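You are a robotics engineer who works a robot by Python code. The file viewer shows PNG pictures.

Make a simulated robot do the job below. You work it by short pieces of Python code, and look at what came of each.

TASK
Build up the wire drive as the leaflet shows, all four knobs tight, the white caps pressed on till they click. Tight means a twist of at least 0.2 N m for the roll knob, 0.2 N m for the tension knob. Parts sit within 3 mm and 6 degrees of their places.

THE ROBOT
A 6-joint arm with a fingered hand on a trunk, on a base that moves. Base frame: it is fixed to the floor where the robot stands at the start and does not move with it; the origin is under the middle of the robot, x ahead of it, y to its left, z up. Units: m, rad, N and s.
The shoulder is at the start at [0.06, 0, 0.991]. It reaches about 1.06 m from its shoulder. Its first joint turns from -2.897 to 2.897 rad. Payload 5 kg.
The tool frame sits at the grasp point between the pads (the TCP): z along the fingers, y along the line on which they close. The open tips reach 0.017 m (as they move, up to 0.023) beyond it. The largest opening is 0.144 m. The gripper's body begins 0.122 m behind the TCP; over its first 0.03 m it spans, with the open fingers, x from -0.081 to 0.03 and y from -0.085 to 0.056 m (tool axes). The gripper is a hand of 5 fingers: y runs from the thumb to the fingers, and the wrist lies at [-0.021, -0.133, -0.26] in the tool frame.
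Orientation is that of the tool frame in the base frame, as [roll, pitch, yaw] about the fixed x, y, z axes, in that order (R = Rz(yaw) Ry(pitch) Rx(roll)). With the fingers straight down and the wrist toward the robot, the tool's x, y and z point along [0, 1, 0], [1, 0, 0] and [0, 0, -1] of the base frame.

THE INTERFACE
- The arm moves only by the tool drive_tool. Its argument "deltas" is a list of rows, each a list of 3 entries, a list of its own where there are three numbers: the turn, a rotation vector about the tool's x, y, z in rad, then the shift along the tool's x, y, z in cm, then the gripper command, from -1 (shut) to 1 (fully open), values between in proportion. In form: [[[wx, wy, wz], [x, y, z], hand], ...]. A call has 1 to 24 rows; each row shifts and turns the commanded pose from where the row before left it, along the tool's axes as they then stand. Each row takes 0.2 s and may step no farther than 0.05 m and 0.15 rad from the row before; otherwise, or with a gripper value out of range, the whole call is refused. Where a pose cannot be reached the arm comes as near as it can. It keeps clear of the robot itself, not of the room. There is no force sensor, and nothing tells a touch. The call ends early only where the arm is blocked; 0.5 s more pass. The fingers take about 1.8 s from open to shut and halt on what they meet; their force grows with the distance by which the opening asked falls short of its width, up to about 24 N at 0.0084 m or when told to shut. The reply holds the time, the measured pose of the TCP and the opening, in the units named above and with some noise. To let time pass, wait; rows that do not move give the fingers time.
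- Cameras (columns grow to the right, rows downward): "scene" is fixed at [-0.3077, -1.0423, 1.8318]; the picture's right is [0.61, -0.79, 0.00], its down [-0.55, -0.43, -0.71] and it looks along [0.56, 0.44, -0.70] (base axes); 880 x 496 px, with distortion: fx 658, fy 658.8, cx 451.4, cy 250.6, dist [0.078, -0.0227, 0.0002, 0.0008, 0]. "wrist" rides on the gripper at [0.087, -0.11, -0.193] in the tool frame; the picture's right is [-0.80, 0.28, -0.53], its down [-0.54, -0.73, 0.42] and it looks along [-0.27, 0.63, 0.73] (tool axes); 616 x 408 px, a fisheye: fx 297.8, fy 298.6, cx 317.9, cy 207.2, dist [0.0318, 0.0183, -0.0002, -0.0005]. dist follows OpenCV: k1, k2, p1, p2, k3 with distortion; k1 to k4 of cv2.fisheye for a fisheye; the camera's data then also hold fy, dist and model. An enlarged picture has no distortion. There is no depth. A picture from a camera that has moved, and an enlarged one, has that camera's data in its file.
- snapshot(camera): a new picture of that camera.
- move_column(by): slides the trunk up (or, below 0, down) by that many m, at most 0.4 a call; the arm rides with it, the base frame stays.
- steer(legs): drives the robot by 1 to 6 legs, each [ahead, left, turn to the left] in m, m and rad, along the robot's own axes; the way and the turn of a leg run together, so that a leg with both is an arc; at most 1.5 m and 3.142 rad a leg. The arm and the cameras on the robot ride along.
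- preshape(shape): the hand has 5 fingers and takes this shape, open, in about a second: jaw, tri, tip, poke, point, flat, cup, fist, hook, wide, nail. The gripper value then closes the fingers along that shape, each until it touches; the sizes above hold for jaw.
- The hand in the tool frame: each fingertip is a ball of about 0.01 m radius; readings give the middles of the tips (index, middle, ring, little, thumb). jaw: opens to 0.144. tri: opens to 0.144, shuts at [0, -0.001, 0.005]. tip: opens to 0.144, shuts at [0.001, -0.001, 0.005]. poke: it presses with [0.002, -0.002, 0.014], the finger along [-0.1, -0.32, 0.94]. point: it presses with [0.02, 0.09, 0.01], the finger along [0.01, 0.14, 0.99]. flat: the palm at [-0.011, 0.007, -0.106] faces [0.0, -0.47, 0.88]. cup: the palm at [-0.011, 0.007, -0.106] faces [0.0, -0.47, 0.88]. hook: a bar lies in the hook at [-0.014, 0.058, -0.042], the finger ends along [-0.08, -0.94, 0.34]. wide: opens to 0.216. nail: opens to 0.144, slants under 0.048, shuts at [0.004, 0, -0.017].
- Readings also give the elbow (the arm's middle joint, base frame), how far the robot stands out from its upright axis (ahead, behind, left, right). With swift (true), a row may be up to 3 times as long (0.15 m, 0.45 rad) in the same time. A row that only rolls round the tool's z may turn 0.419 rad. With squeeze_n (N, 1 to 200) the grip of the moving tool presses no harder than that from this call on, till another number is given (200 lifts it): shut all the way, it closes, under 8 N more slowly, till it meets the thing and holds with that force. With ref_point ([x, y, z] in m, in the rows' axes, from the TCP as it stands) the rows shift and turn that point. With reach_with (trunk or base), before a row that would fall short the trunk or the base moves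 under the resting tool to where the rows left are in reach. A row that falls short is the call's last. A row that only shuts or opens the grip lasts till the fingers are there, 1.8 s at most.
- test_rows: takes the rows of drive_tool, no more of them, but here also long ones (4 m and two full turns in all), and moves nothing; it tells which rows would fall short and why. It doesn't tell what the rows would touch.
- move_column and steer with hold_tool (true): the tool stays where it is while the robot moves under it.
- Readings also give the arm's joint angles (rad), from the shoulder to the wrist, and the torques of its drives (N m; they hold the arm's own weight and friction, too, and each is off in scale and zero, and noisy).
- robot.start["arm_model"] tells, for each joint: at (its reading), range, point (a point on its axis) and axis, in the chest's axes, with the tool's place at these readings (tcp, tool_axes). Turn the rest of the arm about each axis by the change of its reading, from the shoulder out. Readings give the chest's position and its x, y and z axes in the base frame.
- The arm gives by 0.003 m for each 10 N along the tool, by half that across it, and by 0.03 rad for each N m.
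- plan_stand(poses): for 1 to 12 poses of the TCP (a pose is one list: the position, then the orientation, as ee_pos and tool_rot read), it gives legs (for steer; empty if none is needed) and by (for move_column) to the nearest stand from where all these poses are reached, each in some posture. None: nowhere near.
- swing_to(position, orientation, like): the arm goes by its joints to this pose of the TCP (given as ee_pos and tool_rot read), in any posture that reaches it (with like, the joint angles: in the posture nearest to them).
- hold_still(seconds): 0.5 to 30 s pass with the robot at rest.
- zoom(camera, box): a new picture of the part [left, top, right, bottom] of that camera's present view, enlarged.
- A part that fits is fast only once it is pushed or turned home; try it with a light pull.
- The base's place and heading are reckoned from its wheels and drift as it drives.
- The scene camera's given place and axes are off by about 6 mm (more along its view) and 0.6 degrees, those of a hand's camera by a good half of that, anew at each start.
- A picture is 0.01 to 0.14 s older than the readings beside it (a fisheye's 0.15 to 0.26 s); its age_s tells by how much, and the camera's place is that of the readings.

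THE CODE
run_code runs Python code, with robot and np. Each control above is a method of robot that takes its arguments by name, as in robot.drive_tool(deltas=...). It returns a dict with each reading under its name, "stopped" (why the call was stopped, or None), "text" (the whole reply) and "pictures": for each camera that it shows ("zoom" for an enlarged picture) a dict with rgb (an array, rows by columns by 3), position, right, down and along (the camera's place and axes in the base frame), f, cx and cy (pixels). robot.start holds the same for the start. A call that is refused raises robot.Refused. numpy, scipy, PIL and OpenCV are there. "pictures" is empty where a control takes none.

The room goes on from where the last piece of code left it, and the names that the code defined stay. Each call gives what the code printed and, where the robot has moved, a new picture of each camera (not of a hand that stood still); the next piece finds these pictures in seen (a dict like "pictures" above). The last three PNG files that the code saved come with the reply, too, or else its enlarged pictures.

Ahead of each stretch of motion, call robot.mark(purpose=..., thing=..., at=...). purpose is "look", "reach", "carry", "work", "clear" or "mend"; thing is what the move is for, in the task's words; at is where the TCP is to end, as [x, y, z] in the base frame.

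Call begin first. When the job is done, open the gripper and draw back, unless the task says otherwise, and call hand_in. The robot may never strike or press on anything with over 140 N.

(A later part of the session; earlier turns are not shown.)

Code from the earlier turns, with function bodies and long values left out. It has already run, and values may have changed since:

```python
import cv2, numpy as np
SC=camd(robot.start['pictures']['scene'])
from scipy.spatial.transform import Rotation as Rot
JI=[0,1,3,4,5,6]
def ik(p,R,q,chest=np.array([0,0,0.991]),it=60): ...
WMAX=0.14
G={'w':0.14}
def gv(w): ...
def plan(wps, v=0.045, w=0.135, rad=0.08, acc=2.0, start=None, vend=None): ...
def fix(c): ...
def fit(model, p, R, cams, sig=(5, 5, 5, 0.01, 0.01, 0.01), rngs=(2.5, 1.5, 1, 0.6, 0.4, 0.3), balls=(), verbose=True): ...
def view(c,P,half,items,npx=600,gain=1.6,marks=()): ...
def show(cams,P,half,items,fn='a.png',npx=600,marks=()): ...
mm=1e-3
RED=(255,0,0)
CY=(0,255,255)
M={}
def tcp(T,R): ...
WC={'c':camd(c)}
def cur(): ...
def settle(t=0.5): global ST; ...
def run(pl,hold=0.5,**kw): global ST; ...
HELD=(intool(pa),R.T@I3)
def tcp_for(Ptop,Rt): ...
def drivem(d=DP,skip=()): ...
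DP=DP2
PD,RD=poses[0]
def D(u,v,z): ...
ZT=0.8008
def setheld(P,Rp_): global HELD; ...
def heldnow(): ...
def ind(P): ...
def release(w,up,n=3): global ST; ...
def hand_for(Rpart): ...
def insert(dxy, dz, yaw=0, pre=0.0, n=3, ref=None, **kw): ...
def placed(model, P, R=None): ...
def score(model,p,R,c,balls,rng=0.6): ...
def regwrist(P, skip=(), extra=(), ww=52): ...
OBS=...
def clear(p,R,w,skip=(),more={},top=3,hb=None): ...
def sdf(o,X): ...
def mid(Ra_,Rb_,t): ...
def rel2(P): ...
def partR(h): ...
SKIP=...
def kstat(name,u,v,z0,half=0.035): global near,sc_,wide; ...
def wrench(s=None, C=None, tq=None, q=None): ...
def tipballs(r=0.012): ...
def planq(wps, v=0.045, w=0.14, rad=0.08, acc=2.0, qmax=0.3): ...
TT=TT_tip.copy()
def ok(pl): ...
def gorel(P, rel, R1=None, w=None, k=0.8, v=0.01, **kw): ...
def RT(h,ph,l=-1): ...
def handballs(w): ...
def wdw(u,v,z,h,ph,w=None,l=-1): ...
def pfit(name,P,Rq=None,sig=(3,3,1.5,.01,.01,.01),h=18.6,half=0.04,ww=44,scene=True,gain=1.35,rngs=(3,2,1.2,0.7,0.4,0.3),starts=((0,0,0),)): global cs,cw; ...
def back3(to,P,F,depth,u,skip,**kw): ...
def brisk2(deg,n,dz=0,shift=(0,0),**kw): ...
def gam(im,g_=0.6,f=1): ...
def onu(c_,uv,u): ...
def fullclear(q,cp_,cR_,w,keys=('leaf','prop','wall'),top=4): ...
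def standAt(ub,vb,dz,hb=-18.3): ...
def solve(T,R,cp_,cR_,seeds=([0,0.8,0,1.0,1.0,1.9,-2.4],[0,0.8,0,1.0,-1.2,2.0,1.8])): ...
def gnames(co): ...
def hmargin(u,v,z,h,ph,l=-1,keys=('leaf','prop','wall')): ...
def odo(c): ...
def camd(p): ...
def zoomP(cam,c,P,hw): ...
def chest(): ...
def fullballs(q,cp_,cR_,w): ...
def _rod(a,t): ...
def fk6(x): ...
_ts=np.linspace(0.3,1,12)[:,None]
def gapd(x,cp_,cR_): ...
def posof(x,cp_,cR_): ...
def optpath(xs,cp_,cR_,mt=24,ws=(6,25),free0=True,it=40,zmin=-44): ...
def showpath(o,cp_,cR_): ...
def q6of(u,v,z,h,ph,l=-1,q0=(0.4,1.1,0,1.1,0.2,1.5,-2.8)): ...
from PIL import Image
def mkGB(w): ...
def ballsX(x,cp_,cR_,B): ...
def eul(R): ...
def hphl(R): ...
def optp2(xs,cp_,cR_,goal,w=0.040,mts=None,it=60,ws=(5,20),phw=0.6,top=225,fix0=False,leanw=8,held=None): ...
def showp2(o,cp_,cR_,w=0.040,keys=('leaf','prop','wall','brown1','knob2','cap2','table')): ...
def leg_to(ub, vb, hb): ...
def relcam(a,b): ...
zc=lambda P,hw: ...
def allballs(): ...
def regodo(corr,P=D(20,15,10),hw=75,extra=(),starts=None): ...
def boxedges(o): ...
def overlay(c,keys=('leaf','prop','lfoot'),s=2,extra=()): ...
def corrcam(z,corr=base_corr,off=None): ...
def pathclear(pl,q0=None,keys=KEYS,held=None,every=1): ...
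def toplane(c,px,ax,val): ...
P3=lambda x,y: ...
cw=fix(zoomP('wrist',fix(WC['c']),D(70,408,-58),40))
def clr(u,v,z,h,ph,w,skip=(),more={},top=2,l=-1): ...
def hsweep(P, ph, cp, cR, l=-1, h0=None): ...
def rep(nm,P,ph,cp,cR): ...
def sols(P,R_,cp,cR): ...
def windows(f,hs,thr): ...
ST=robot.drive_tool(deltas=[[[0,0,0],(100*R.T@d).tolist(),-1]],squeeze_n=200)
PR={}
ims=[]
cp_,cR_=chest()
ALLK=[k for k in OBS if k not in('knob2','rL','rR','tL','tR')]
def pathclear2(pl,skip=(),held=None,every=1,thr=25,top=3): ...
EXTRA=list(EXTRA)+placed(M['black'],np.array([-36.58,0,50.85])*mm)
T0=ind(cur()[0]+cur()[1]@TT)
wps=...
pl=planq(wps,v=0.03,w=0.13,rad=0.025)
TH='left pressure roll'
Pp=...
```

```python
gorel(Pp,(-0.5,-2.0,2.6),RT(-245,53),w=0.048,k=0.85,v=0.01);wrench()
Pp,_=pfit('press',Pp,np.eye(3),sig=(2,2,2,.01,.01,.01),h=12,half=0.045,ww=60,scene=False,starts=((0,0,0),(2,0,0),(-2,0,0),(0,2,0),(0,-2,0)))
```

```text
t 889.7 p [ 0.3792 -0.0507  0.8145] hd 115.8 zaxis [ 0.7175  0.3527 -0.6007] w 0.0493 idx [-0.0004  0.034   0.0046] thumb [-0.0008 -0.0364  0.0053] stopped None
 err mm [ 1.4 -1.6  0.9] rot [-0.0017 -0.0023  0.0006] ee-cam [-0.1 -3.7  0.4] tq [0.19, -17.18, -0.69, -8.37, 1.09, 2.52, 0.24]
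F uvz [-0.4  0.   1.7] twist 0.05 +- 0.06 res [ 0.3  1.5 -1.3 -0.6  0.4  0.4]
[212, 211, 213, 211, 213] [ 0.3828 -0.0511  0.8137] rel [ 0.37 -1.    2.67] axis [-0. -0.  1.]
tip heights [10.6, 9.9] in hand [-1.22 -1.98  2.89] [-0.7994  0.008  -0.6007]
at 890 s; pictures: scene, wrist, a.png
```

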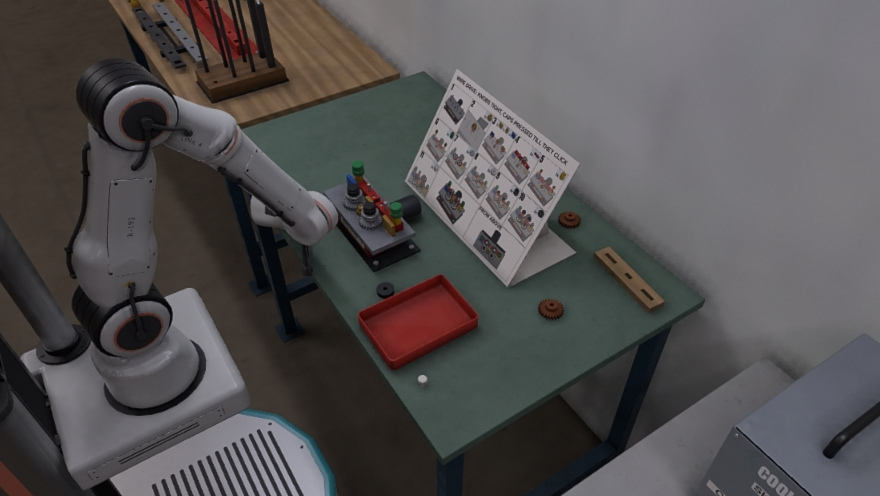

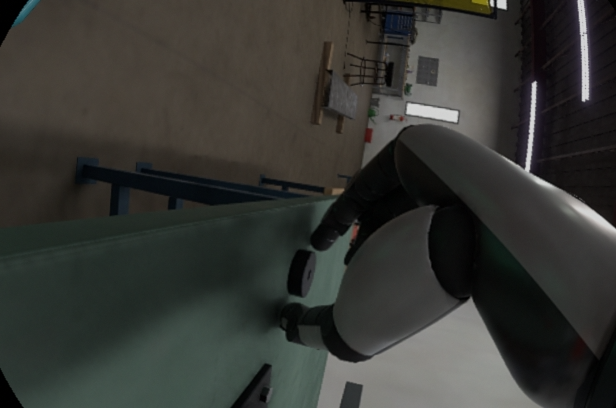

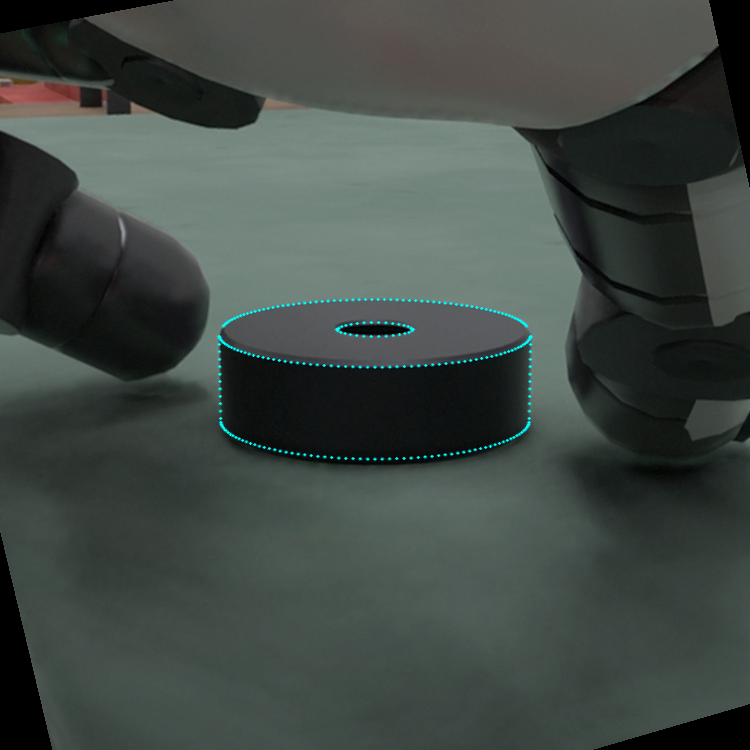

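```python
def levelshut(dlat,dy,dz,idxdown,sq,half=0.030):
    p,R=cur();e=np.r_[R[:2,1],0];e/=np.linalg.norm(e);la=np.array([-e[1],e[0],0]);T=p+R@TT
    Q=Rot.from_rotvec(la*idxdown*mm/(2*half)).as_matrix();R1=Q@R;assert idxdown==0 or np.sign((Q@e)[2])==-np.sign(idxdown)
    p1=tcp(T+(la*dlat+e*dy+np.array([0,0,dz]))*mm,R1)
    rows=[[Rot.from_matrix(R.T@R1).as_rotvec().tolist(),(100*R.T@(p1-p)).tolist(),gv(G['w'])],[[0,0,0],[0,0,0],-1],[[0,0,0],[0,0,0],-1]]
    run(dict(rows=rows,P=[p1],R=[R1],w=0),hold=0,squeeze_n=sq)
levelshut(0.7,0.6,-2.0,1.4,10);wrench()
Pp,Rp=pfit('press',Pp,np.eye(3),sig=(2,2,2,2,2,.01),h=12,half=0.045,ww=60,scene=False,starts=((0,0,0),(2,0,0),(-2,0,0),(0,2,0),(0,-2,0)));setheld(Pp,Rp)
```

```text
t 891.0 p [ 0.379  -0.0504  0.8134] hd 115.9 zaxis [ 0.7243  0.3457 -0.5966] w 0.0276 idx [0.0001 0.0278 0.0059] thumb [-0.0013 -0.0258  0.005 ] stopped None
 err mm [ 0.8 -0.1  0.9] rot [ 0.008  -0.0018  0.0011] ee-cam [-0.6 -4.2  0.4] tq [0.09, -17.39, -0.39, -7.38, 0.98, 2.04, 0.26]
F uvz [-0.  -0.6  4.2] twist 0.01 +- 0.06 res [-0.1 -0.7  0.5  0.2 -0.2 -0.1]
[158, 164, 159, 164, 161] [ 0.3818 -0.0498  0.8134] rel [0.63 0.43 3.49] axis [ 0. -0.  1.]
tip heights [8.1, 10.2] in hand [-1.73 -0.6   2.21] [-0.8025 -0.0091 -0.5966]
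at 891 s; pictures: scene, wrist, a.png
```

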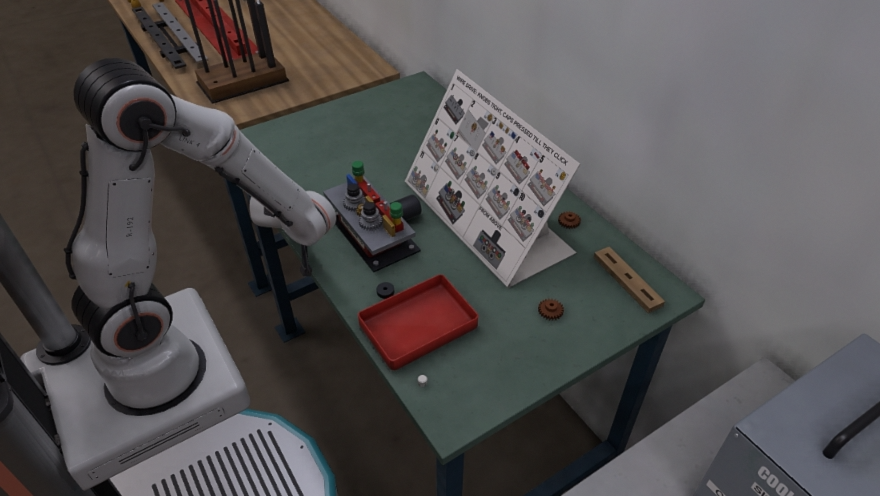

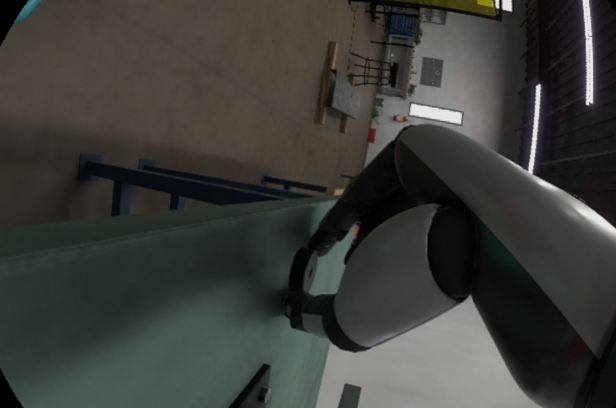

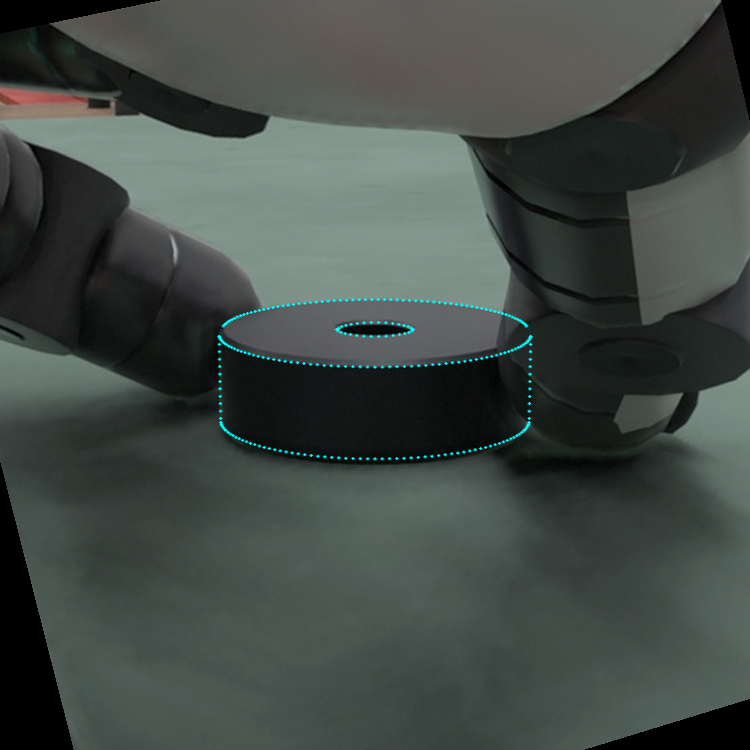

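```python
robot.mark(purpose='carry',thing=TH,at=list(map(float,D(-36.6,38.17,45))))
p,R=cur()
run(plan([(p+[0,0,0.022],R,None)],v=0.007,acc=1.5),hold=0.5);wrench()
P_,R_=heldnow();Pp,Rp=pfit('press',P_,R_,sig=(2,2,2,3,3,.01),h=12,half=0.045,ww=60,scene=False,starts=((0,0,0),(0,0,-1.5),(0,0,1)));setheld(Pp,Rp)
```

```text
t 893.0 p [ 0.3776 -0.0502  0.8346] hd 115.9 zaxis [ 0.7226  0.3443 -0.5995] w 0.0319 idx [-0.0003  0.0266  0.0059] thumb [ 0.0003 -0.0238  0.0042] stopped None
 err mm [-1.4  0.3 -0.7] rot [-0.0022  0.0029 -0.0001] ee-cam [-0.1 -2.6 -0.7] tq [-0.1, -18.34, -0.35, -9.71, 1.55, 2.85, 0.07]
F uvz [ 0.2 -0.4 -0.4] twist -0.04 +- 0.06 res [-0.  -0.2  0.1  0.  -0.  -0. ]
[137, 135, 139] [ 0.379  -0.0506  0.8344] rel [2.33 0.06 3.13] axis [ 0.009 -0.     1.   ]
tip heights [8.7, 9.9] in hand [-0.41 -0.97  1.06] [-0.8053 -0.014  -0.5927]
at 893 s; pictures: scene, wrist, a.png
```

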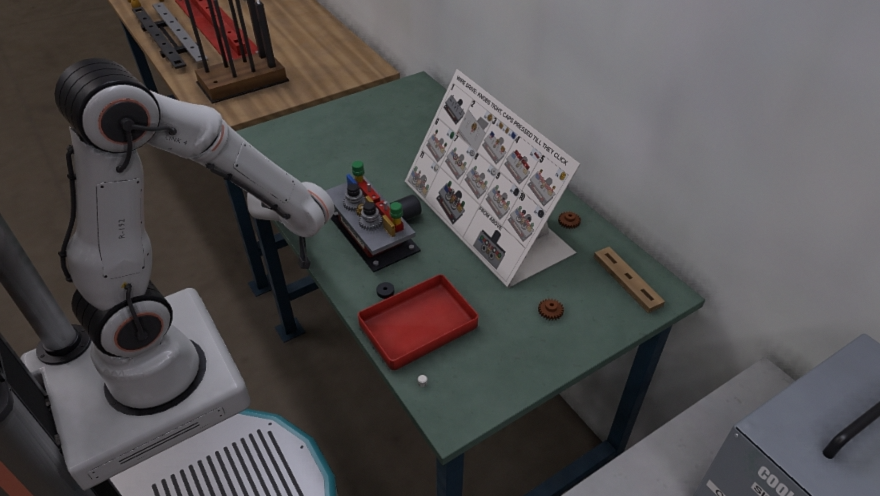

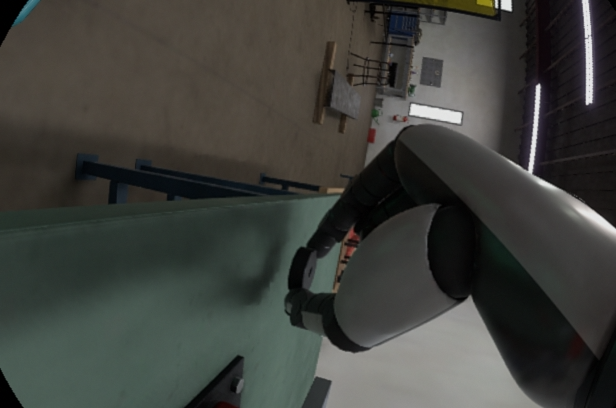

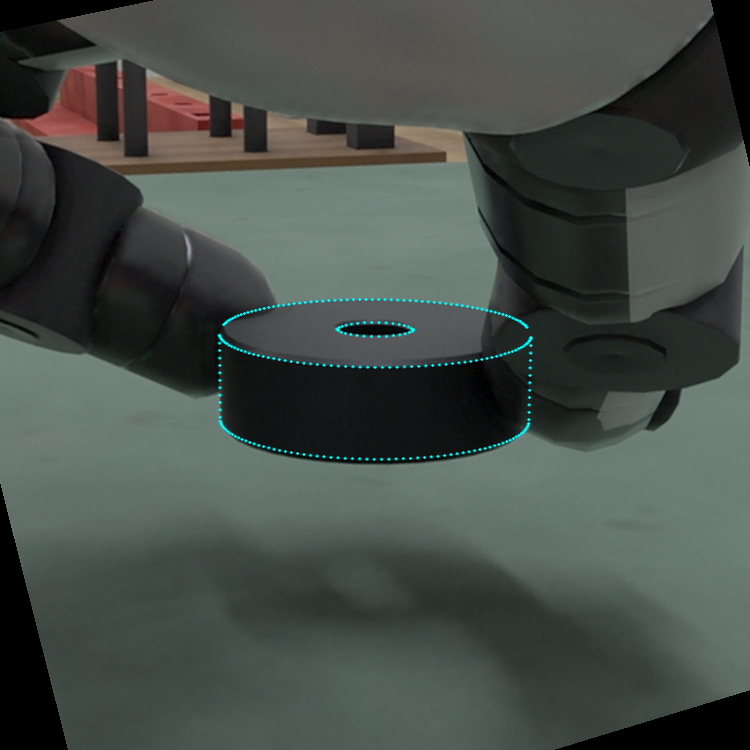

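```python
cw_prev=cw;settle(0.7);P_,R_=heldnow();Pp,Rp=pfit('press',P_,R_,sig=(2,2,2,3,3,.01),h=12,half=0.045,ww=60,scene=False)
Image.fromarray(np.hstack([view(c_,Pp-[0,0,0.006],0.045,[],750,gain=2.0) for c_ in (cw_prev,cw)])).save('a.png')
def heldballs(rad,hgt,rb=None):
    rb=hgt/2 if rb is None else rb;c=HELD[0]-HELD[1][:,2]*hgt/2;a=np.linspace(0,2*np.pi,12,endpoint=False)
    return np.array([np.r_[c+HELD[1]@np.array([np.cos(t),np.sin(t),0])*(rad-rb*0.6),rb] for t in a])
for h in (-250,-254,-257,-260,-263):
    Rt=hand_for(partR(h));out=[]
    for zb in (44,36,33):
        p_=tcp_for(D(-36.6,38.17,zb+12),Rt);out.append((zb,clear(p_,Rt,0.033,skip=('apL','knob2','rL','rR'),hb=handballs,top=2),clear(p_,Rt,0.041,skip=('apL','knob2','rL','rR'),hb=handballs,top=1)))
    print(h,out)
```

```text
[144] [ 0.3784 -0.0515  0.8347] rel [ 3.21 -0.54  3.51] axis [0.009 0.002 1.   ]
tip heights [8.3, 9.5] in hand [-0.18 -1.57  0.13] [-0.8057 -0.0121 -0.5922]
-250 [(44, [(3.5, 'idx', 'bkL'), (5.7, 'inail', 'kL')], [(4.4, 'inail', 'kL')]), (36, [(-1.4, 'idx', 'bkL'), (3.6, 'idx', 'gL')], [(0.9, 'idx', 'bkL')]), (33, [(-2.9, 'idx', 'bkL'), (0.8, 'idx', 'gL')], [(-0.5, 'idx', 'bkL')])]
-254 [(44, [(4.2, 'idx', 'kL'), (5.3, 'idx', 'bkL')], [(2.5, 'inail', 'kL')]), (36, [(1.0, 'idx', 'bkL'), (3.5, 'idx', 'gL')], [(2.5, 'inail', 'kL')]), (33, [(-0.8, 'idx', 'bkL'), (0.7, 'idx', 'gL')], [(-0.1, 'idx', 'gL')])]
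-257 [(44, [(3.1, 'idx', 'kL'), (6.7, 'idx', 'bkL')], [(1.1, 'idx', 'kL')]), (36, [(2.6, 'idx', 'bkL'), (3.1, 'idx', 'kL')], [(1.1, 'idx', 'kL')]), (33, [(0.9, 'idx', 'gL'), (1.0, 'idx', 'bkL')], [(0.0, 'idx', 'gL')])]
-260 [(44, [(2.0, 'idx', 'kL'), (8.2, 'idx', 'bkL')], [(-0.2, 'idx', 'kL')]), (36, [(2.0, 'idx', 'kL'), (4.0, 'idx', 'gL')], [(-0.2, 'idx', 'kL')]), (33, [(1.3, 'idx', 'gL'), (2.0, 'idx', 'kL')], [(-0.2, 'idx', 'kL')])]
-263 [(44, [(1.0, 'idx', 'kL'), (9.6, 'inail', 'slL')], [(-1.5, 'idx', 'kL')]), (36, [(1.0, 'idx', 'kL'), (4.5, 'idx', 'gL')], [(-1.5, 'idx', 'kL')]), (33, [(1.0, 'idx', 'kL'), (1.9, 'idx', 'gL')], [(-1.5, 'idx', 'kL')])]
at 894 s; pictures: scene, wrist, a.png
```

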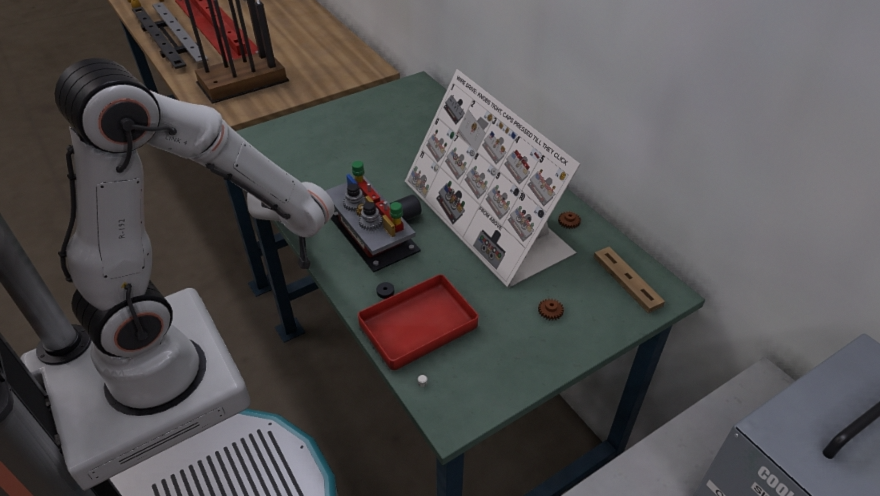

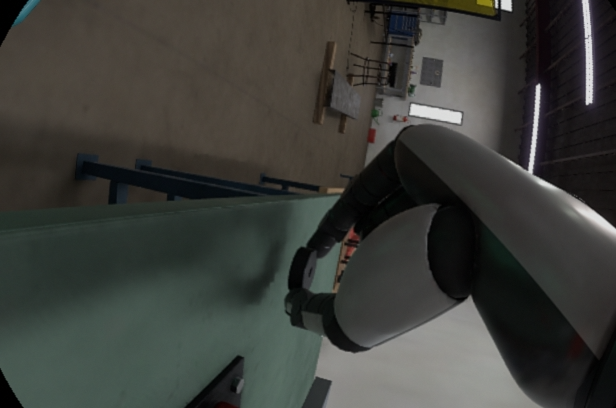

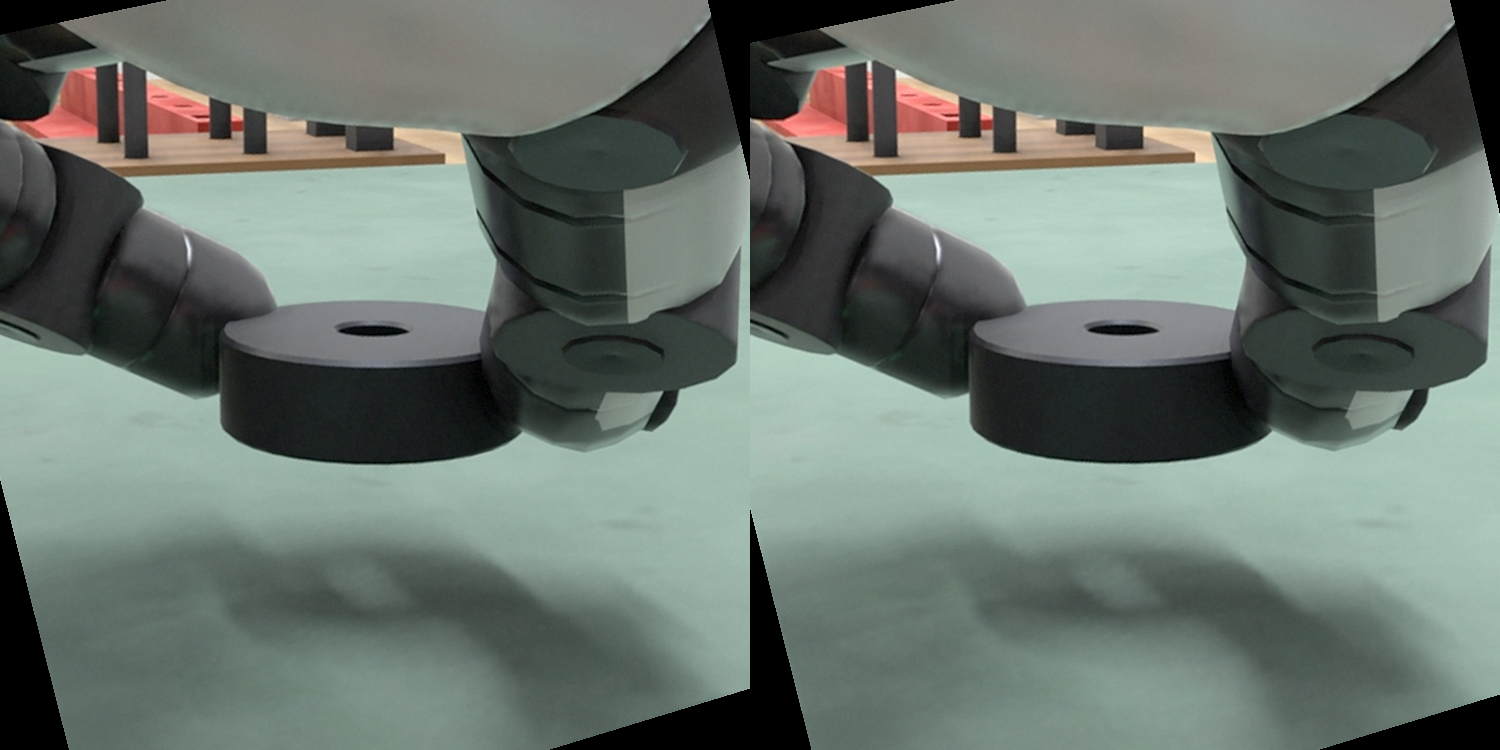

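```python
cz=fix(zoomP('wrist',fix(WC['c']),Pp-[0,0,0.006],40))
Image.fromarray(view(cz,Pp-[0,0,0.006],0.024,[],1300,gain=2.2)[300:1000]).save('a.png')
```

```text
at 894 s; pictures: a.png
```

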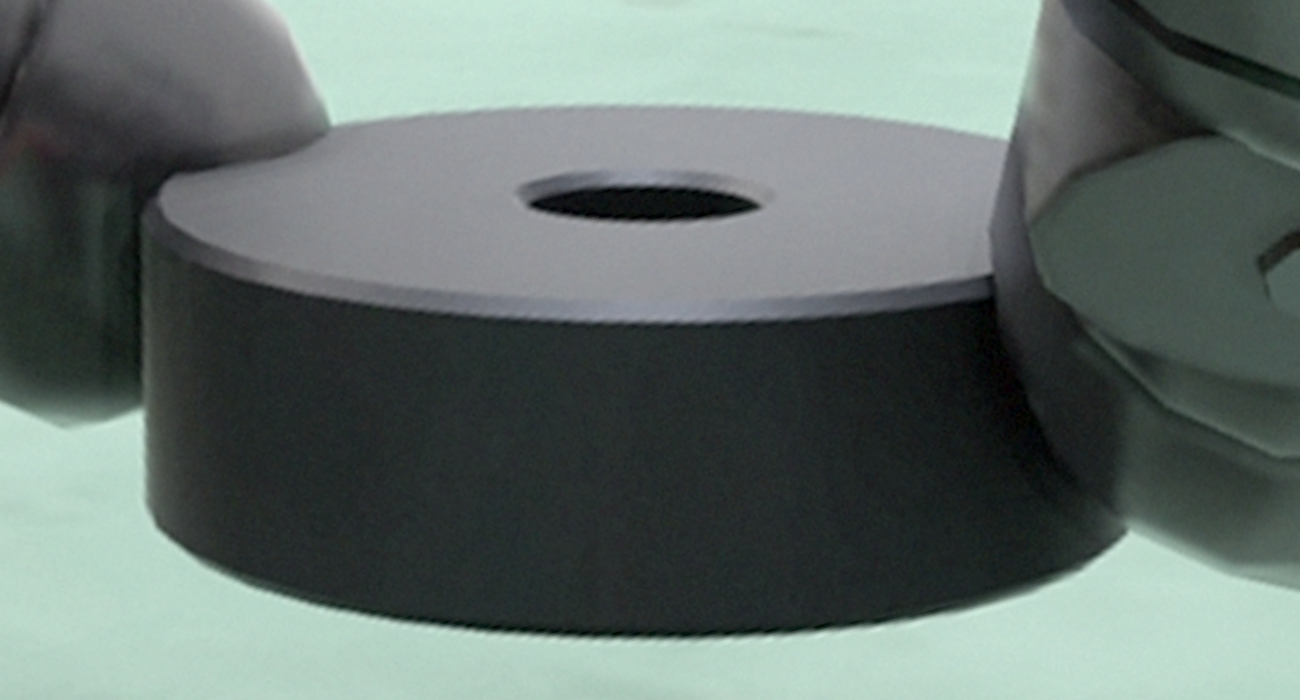

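```python
M['pressL']=[('c',0.01805,0.0,'back'),('c',0.01855,-0.0005,'front'),('s',0.01855,-0.001,-0.011),('c',0.01805,-0.012,'front'),('c',0.0045,-0.0005,'back'),('c',0.005,0.0,(-1.1,1.1))]
def inhand(name,n=2,ww=40,sig=(2,2,3,3,3,.01),h=0.012,tb=0.0115):
    global cz
    out=[]
    for k in range(n):
        P_,R_=heldnow();cz=fix(zoomP('wrist',fix(WC['c']),P_-R_[:,2]*h/2,ww));d_=P_-cz['position'];d_/=np.linalg.norm(d_);res=[]
        for s_ in (-3,0,3):
            a,b=fit(M[name],P_+d_*s_*mm,R_,[cz],sig=(5,5,5)+tuple(sig[3:]),rngs=(1,0.6,0.4,0.25,0.2),balls=tipballs(tb),verbose=False);res.append((score(M[name],a,b,cz,tipballs(tb),0.3),a,b))
        s,a,b=max(res,key=lambda r:r[0]);print('rel',[rel2(r[1]).tolist() for r in res],[round(r[0]) for r in res],'axis',b[:,2].round(3));out.append((a,b))
    return np.mean([o[0] for o in out],0),out[-1][1]
Pp,Rp=inhand('pressL',3)
Image.fromarray(view(cz,Pp-[0,0,0.006],0.024,[(M['pressL'],Pp,Rp,RED)],1300,gain=2.2)[300:1000]).save('a.png')
```

```text
rel [[0.0, 1.47, 2.47], [-0.33, 1.66, 2.38], [-0.66, 1.84, 2.29]] [185, 185, 186] axis [ 0.007 -0.003  1.   ]
rel [[0.03, 1.46, 2.48], [-0.33, 1.66, 2.38], [-0.64, 1.83, 2.3]] [184, 184, 185] axis [ 0.007 -0.003  1.   ]
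rel [[0.03, 1.46, 2.48], [-0.33, 1.66, 2.38], [-0.66, 1.84, 2.29]] [184, 184, 185] axis [ 0.007 -0.003  1.   ]
at 894 s; pictures: a.png
```

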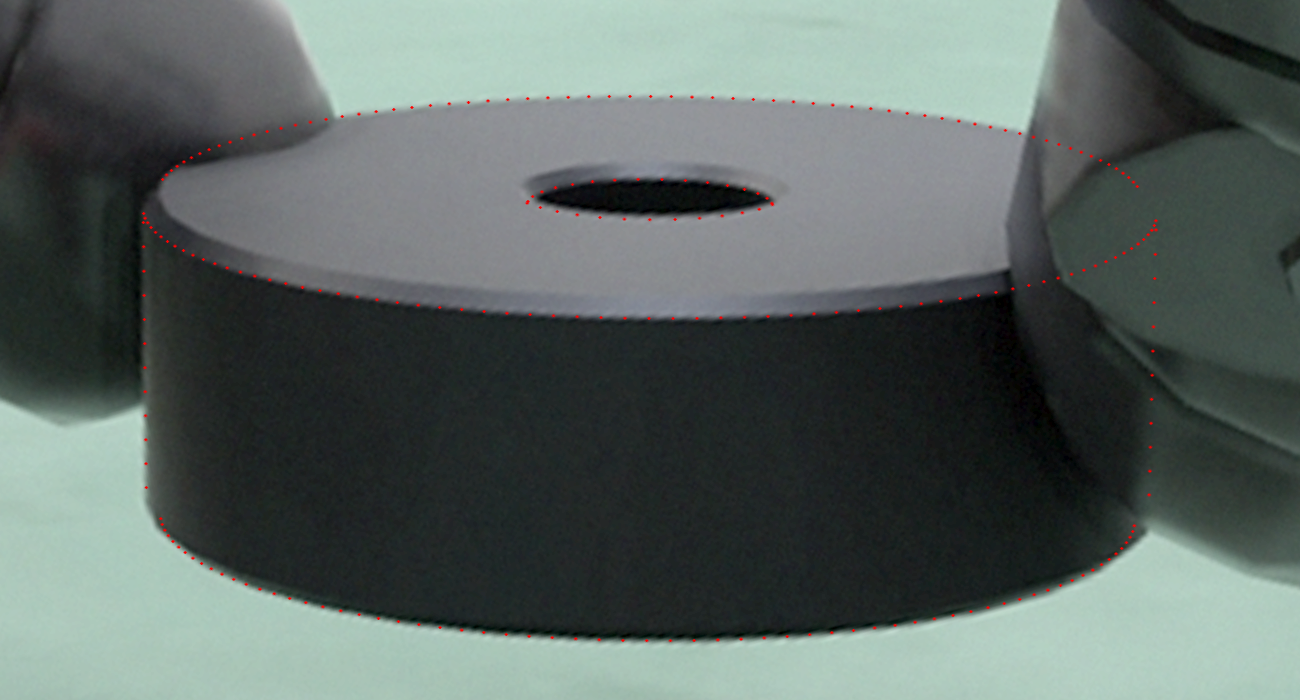

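```python
d_=Pp-cz['position'];d_/=np.linalg.norm(d_);Pp=Pp-d_*1.3*mm;print(rel2(Pp));setheld(Pp,Rp);HELD0=HELD
Rt=hand_for(partR(-256));p,R=cur();HBp=heldballs(0.0186,0.012)
wps=[(tcp_for(D(-152,-97,50),R),R,None),(tcp_for(D(-100,-30,92),mid(R,Rt,0.5)),mid(R,Rt,0.5),None),(tcp_for(D(-42,31,92),Rt),Rt,None),(tcp_for(D(-36.6,38.17,83),Rt),Rt,None)]
pl=planq(wps,v=0.028,w=0.1,rad=0.03);q=pathclear2(pl,skip=['press2'],held=(0.033,HBp));assert ok(pl)
run(pl,hold=0.5)
P_,R_=heldnow();near,wide=regwrist(D(-36.6,38.17,50),SKIP,EXTRA,ww=70);P_,R_=heldnow();print(ind(P_),RD.T@R_[:,2])
show([near,wide],D(-36.6,38.17,50),0.06,[(M['pressL'],P_,R_,RED),(drivem(DP,SKIP)+list(EXTRA),PD,RD,CY)],npx=800)
```

```text
[0.48 1.26 2.57]
0 [-155. -101.  -33.] [117.  53.   1.] [-0.15  0.15  2.41  1.09  1.23  2.31] dq0.02  
1 [-154.  -99.  -13.] [117.  53.   1.] [-0.15  0.1   2.4   1.05  1.25  2.38] dq0.06  
2 [-153.  -98.   14.] [117.  53.   1.] [-0.15  0.03  2.39  0.99  1.27  2.46] dq0.08  
3 [-149.  -92.   40.] [117.  53.   1.] [-0.13 -0.01  2.35  0.93  1.31  2.53] dq0.07  
4 [-137.  -77.   59.] [115.  53.   1.] [-0.1  -0.03  2.32  0.9   1.33  2.58] dq0.05  
5 [-122.  -58.   71.] [113.  53.   1.] [-0.06 -0.02  2.27  0.87  1.35  2.61] dq0.04  
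6 [-107.  -39.   82.] [112.  53.   1.] [-0.03 -0.01  2.23  0.85  1.37  2.63] dq0.05  
7 [-89. -19.  88.] [110.  53.   1.] [0.01 0.01 2.18 0.84 1.38 2.64] dq0.04  
8 [-71.   1.  89.] [108.  53.   1.] [0.05 0.05 2.15 0.83 1.39 2.65] dq0.04  kL:17held
9 [-52.  21.  89.] [106.  53.   1.] [0.08 0.08 2.11 0.83 1.39 2.65] dq0.04  kL:15held
10 [-39.  35.  85.] [105.  53.   1.] [0.11 0.12 2.07 0.82 1.39 2.64] dq0.04  kL:13inai
11 [-36.  39.  80.] [105.  53.   1.] [0.11 0.14 2.07 0.82 1.39 2.63] dq0.02  kL:10inai bkL:22held
rows 12 ikerr 0.0000 maxdq 0.08 sv 0.115 q4 2.07..2.41 q [0.11 0.14 0.   2.07 0.82 1.39 2.63] leaf ('tip', np.float64(0.169))
every row is in reach
t 897.0 p [ 0.4753 -0.2075  0.9514] hd 104.2 zaxis [ 0.7772  0.1864 -0.6011] w 0.0319 idx [0.0001 0.0269 0.0062] thumb [ 0.0003 -0.0238  0.0042] stopped None
 err mm [ 1.8 -0.3 -2.5] rot [-0.0056  0.005   0.0032] ee-cam [ 0.4 -4.5  1.8] tq [-0.3, -21.93, -0.5, -13.71, 2.4, 2.43, 0.15]
reg shift mm [ 4.97  1.21 -0.43] deg [ 0.12 -0.22 -0.01] scores [3070, 3067, 2668, 2349, 2250]
[-39.4913  44.1853  80.017 ] [-0.0036 -0.0001  1.    ]
at 897 s; pictures: scene, wrist, a.png
```

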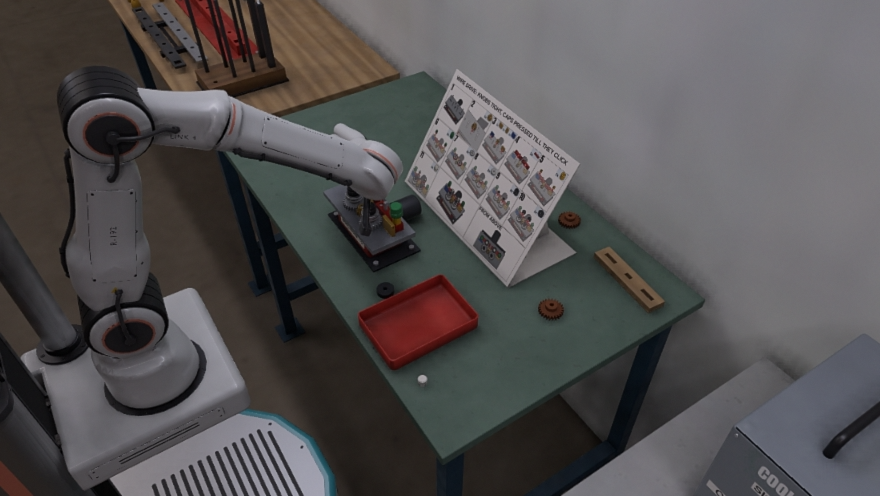

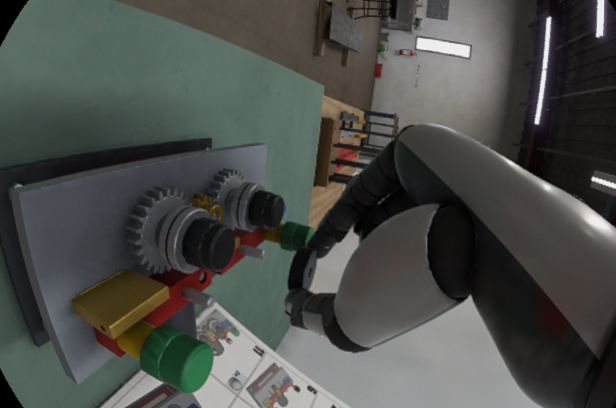

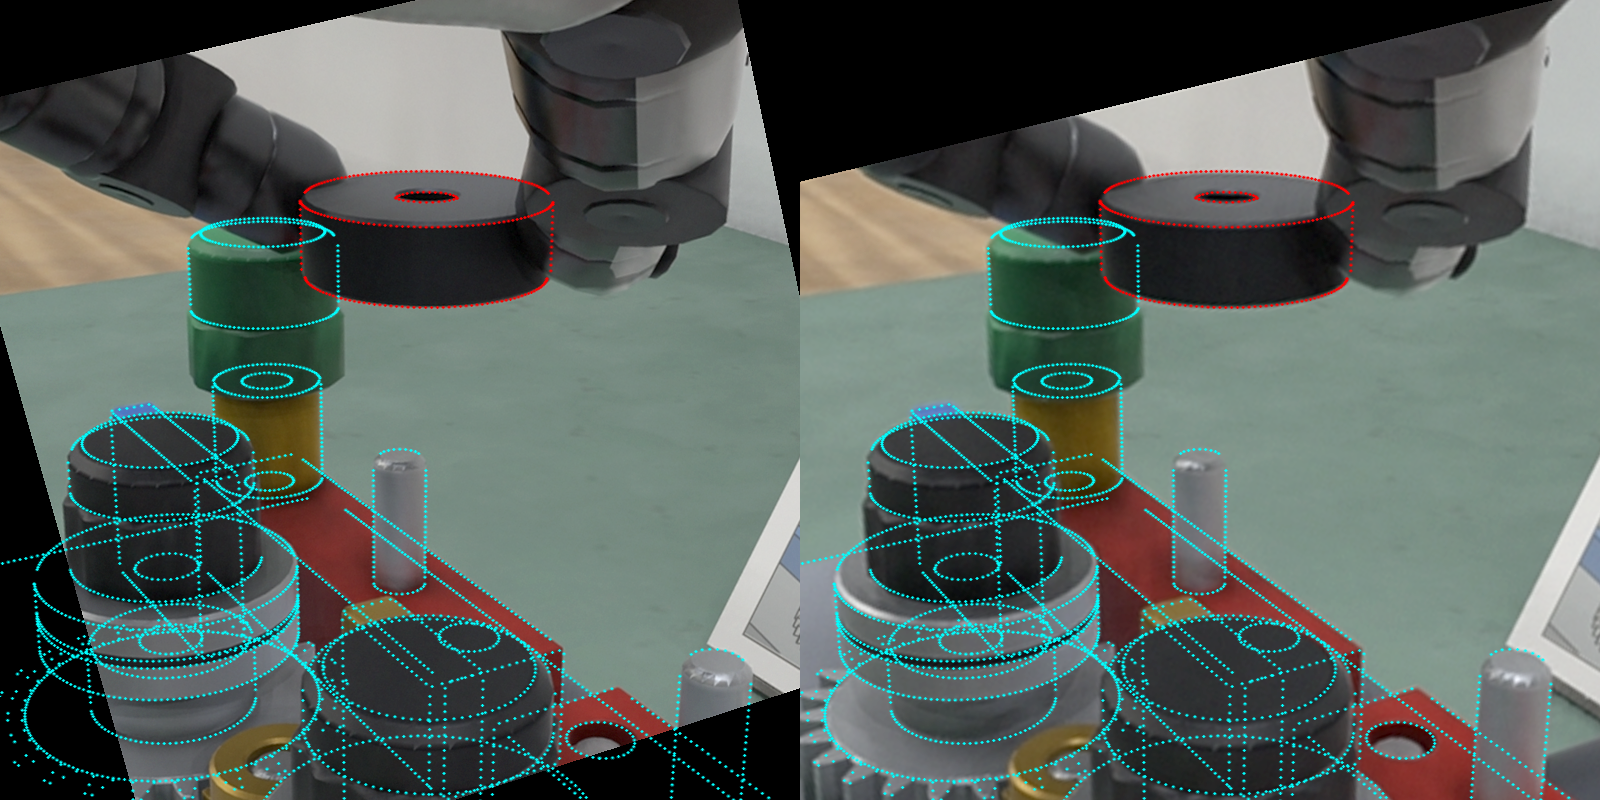

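```python
P_,R_=heldnow();b=ind(P_);Rt=hand_for(partR(-257));k=0.85
tg=np.array([b[0]+k*(-36.6-b[0]),b[1]+k*(38.17-b[1])])
wps=[(tcp_for(D(tg[0],tg[1],72),Rt),Rt,None),(tcp_for(D(tg[0],tg[1],57.5),Rt),Rt,None)]
pl=plan(wps,v=0.007,w=0.06,rad=0.006,acc=1);q=pathclear2(pl,skip=['press2'],held=(0.032,HBp),thr=12)
run(pl,hold=0.5);wrench()
def lookpin(u,name='pressL',hgt=12,half=0.04,refit=False):
    global near,wide
    near,wide=regwrist(D(u,38.17,44),SKIP,EXTRA,ww=60);P_,R_=heldnow()
    d_=P_-near['position'];d_/=np.linalg.norm(d_);a,b=fit(M[name],P_,R_,[near],sig=(1.5,1.5,1.5,3,3,.01),rngs=(1.5,1,0.6,0.4,0.25),balls=tipballs(0.0115),verbose=False)
    a=a-d_*((a-P_)@d_)   # keep the depth
    print('held top',ind(P_).round(2),'seen top',ind(a).round(2),'bottom',ind(a-b[:,2]*hgt*mm).round(2),'axis',(RD.T@b[:,2]).round(3),'view',(RD.T@d_).round(2))
    pm=[('s',0.004,0.022,0.039),('c',0.004,0.0198,'front')];pp,_=fit(pm,D(u,38.17,0),RD,[near],sig=(1,1,.01,.01,.01,.01),rngs=(1,0.6,0.3),balls=tipballs(0.0115),verbose=False);print('pin',ind(pp).round(2))
    Image.fromarray(np.hstack([view(near,D(u,38.17,44),half,[],800,gain=1.8),view(near,D(u,38.17,44),half,[(M[name],a,b,RED),(pm,pp,RD,CY)],800,gain=1.8)])).save('a.png');setheld(a,b);return a,b
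P_,R_=lookpin(-36.6)
```

```text
0 [-38.  44.  75.] [105.  53.   1.] [0.1  0.15 2.06 0.84 1.38 2.63] dq0.02  kL:4inai
1 [-37.  41.  70.] [104.  53.   1.] [0.11 0.15 2.08 0.86 1.36 2.62] dq0.02  kL:4idx
2 [-36.  40.  64.] [104.  53.   1.] [0.11 0.15 2.09 0.87 1.35 2.61] dq0.01  kL:5idx bkL:8held
3 [-36.  40.  58.] [104.  53.   1.] [0.11 0.16 2.1  0.87 1.35 2.59] dq0.01  kL:5idx bkL:5held apL:11held
4 [-36.  40.  55.] [104.  53.   1.] [0.11 0.17 2.1  0.88 1.35 2.59] dq0.01  bkL:5held kL:5idx apL:8held
t 898.7 p [ 0.4703 -0.2086  0.93  ] hd 103.0 zaxis [ 0.7841  0.1731 -0.596 ] w 0.0319 idx [0.0001 0.0269 0.0062] thumb [ 0.0003 -0.0238  0.0042] stopped None
 err mm [-4.1 -1.7  1.5] rot [-0.001  -0.0005  0.0001] ee-cam [ 0.7 -3.9  0.8] tq [-0.06, -21.78, -0.47, -13.34, 2.3, 2.49, 0.11]
F uvz [-0.1 -0.1 -0.7] twist -0.00 +- 0.07 res [-0.4 -0.6 -0.7 -0.4 -0.2  0.4]
reg shift mm [ 4.01  1.37 -0.5 ] deg [ 0.14 -0.07  0.2 ] scores [2822, 2821, 2819, 2770, 2473]
held top [-36.62  39.07  58.5 ] seen top [-36.63  39.03  58.47] bottom [-36.6   39.06  46.47] axis [-0.003 -0.002  1.   ] view [-0.83  0.51 -0.2 ]
pin [-36.62  38.17  -0.  ]
at 899 s; pictures: scene, wrist, a.png
```

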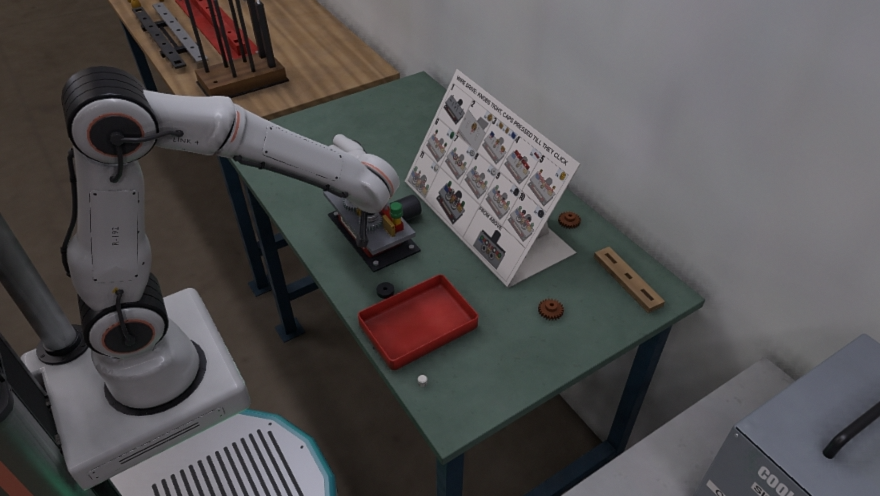

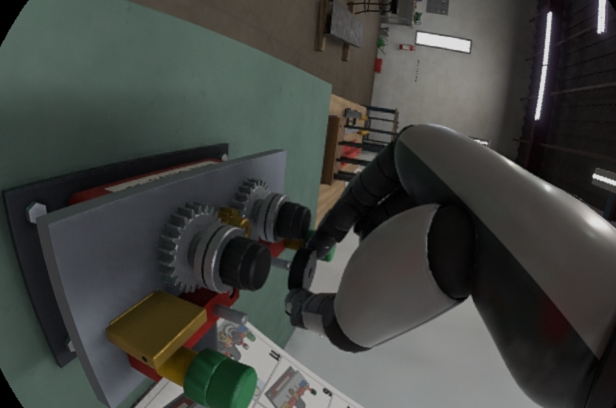

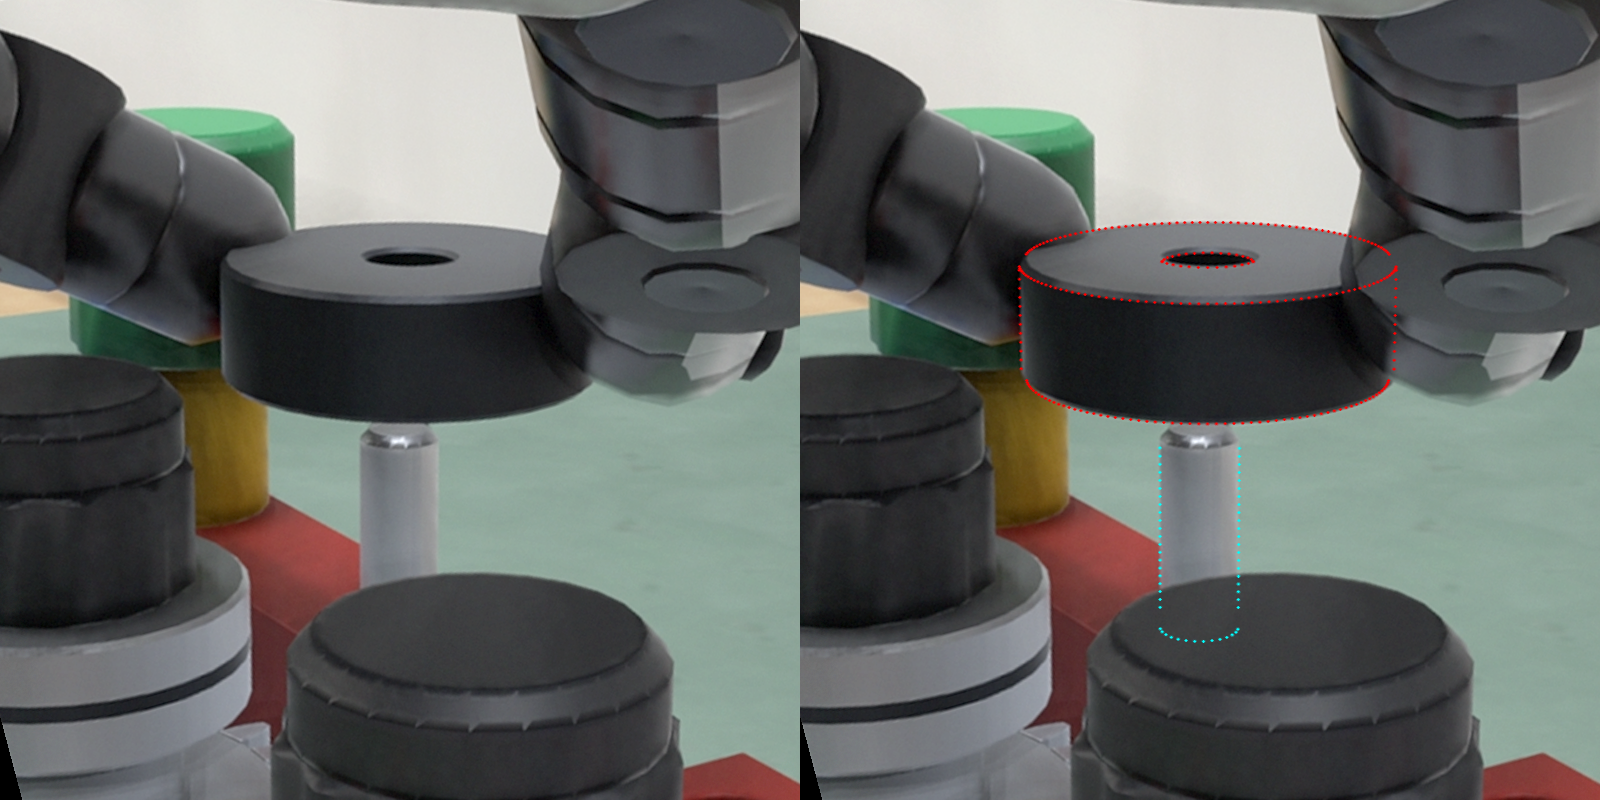

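```python
insert((-0.1,-0.9),9.0,n=4);F,tw=wrench();P_,R_=lookpin(-36.6)
```

```text
t 900.5 p [ 0.469  -0.2063  0.9223] hd 103.1 zaxis [ 0.7847  0.1754 -0.5946] w 0.0317 idx [0.0001 0.0269 0.0062] thumb [-0.0011 -0.0236  0.0039] stopped None
 err mm [-4.5  0.7  1.8] rot [-0.0009 -0.0001 -0.0017] ee-cam [ 0.6 -5.   1.1] tq [0.77, -20.25, -0.48, -12.27, 1.82, 2.07, 0.21]
F uvz [-1.6  0.3  1.1] twist 0.01 +- 0.07 res [-0.   0.5 -0.6 -0.2  0.1  0.2]
reg shift mm [ 4.32 -0.05 -0.75] deg [ 0.13 -0.04  0.12] scores [2777, 2772, 2749, 2737, 1782]
held top [-37.24  37.81  50.52] seen top [-37.37  37.78  51.01] bottom [-37.75  38.72  39.05] axis [ 0.031 -0.078  0.996] view [-0.83  0.51 -0.2 ]
pin [-36.83  38.36   0.  ]
at 901 s; pictures: scene, wrist, a.png
```

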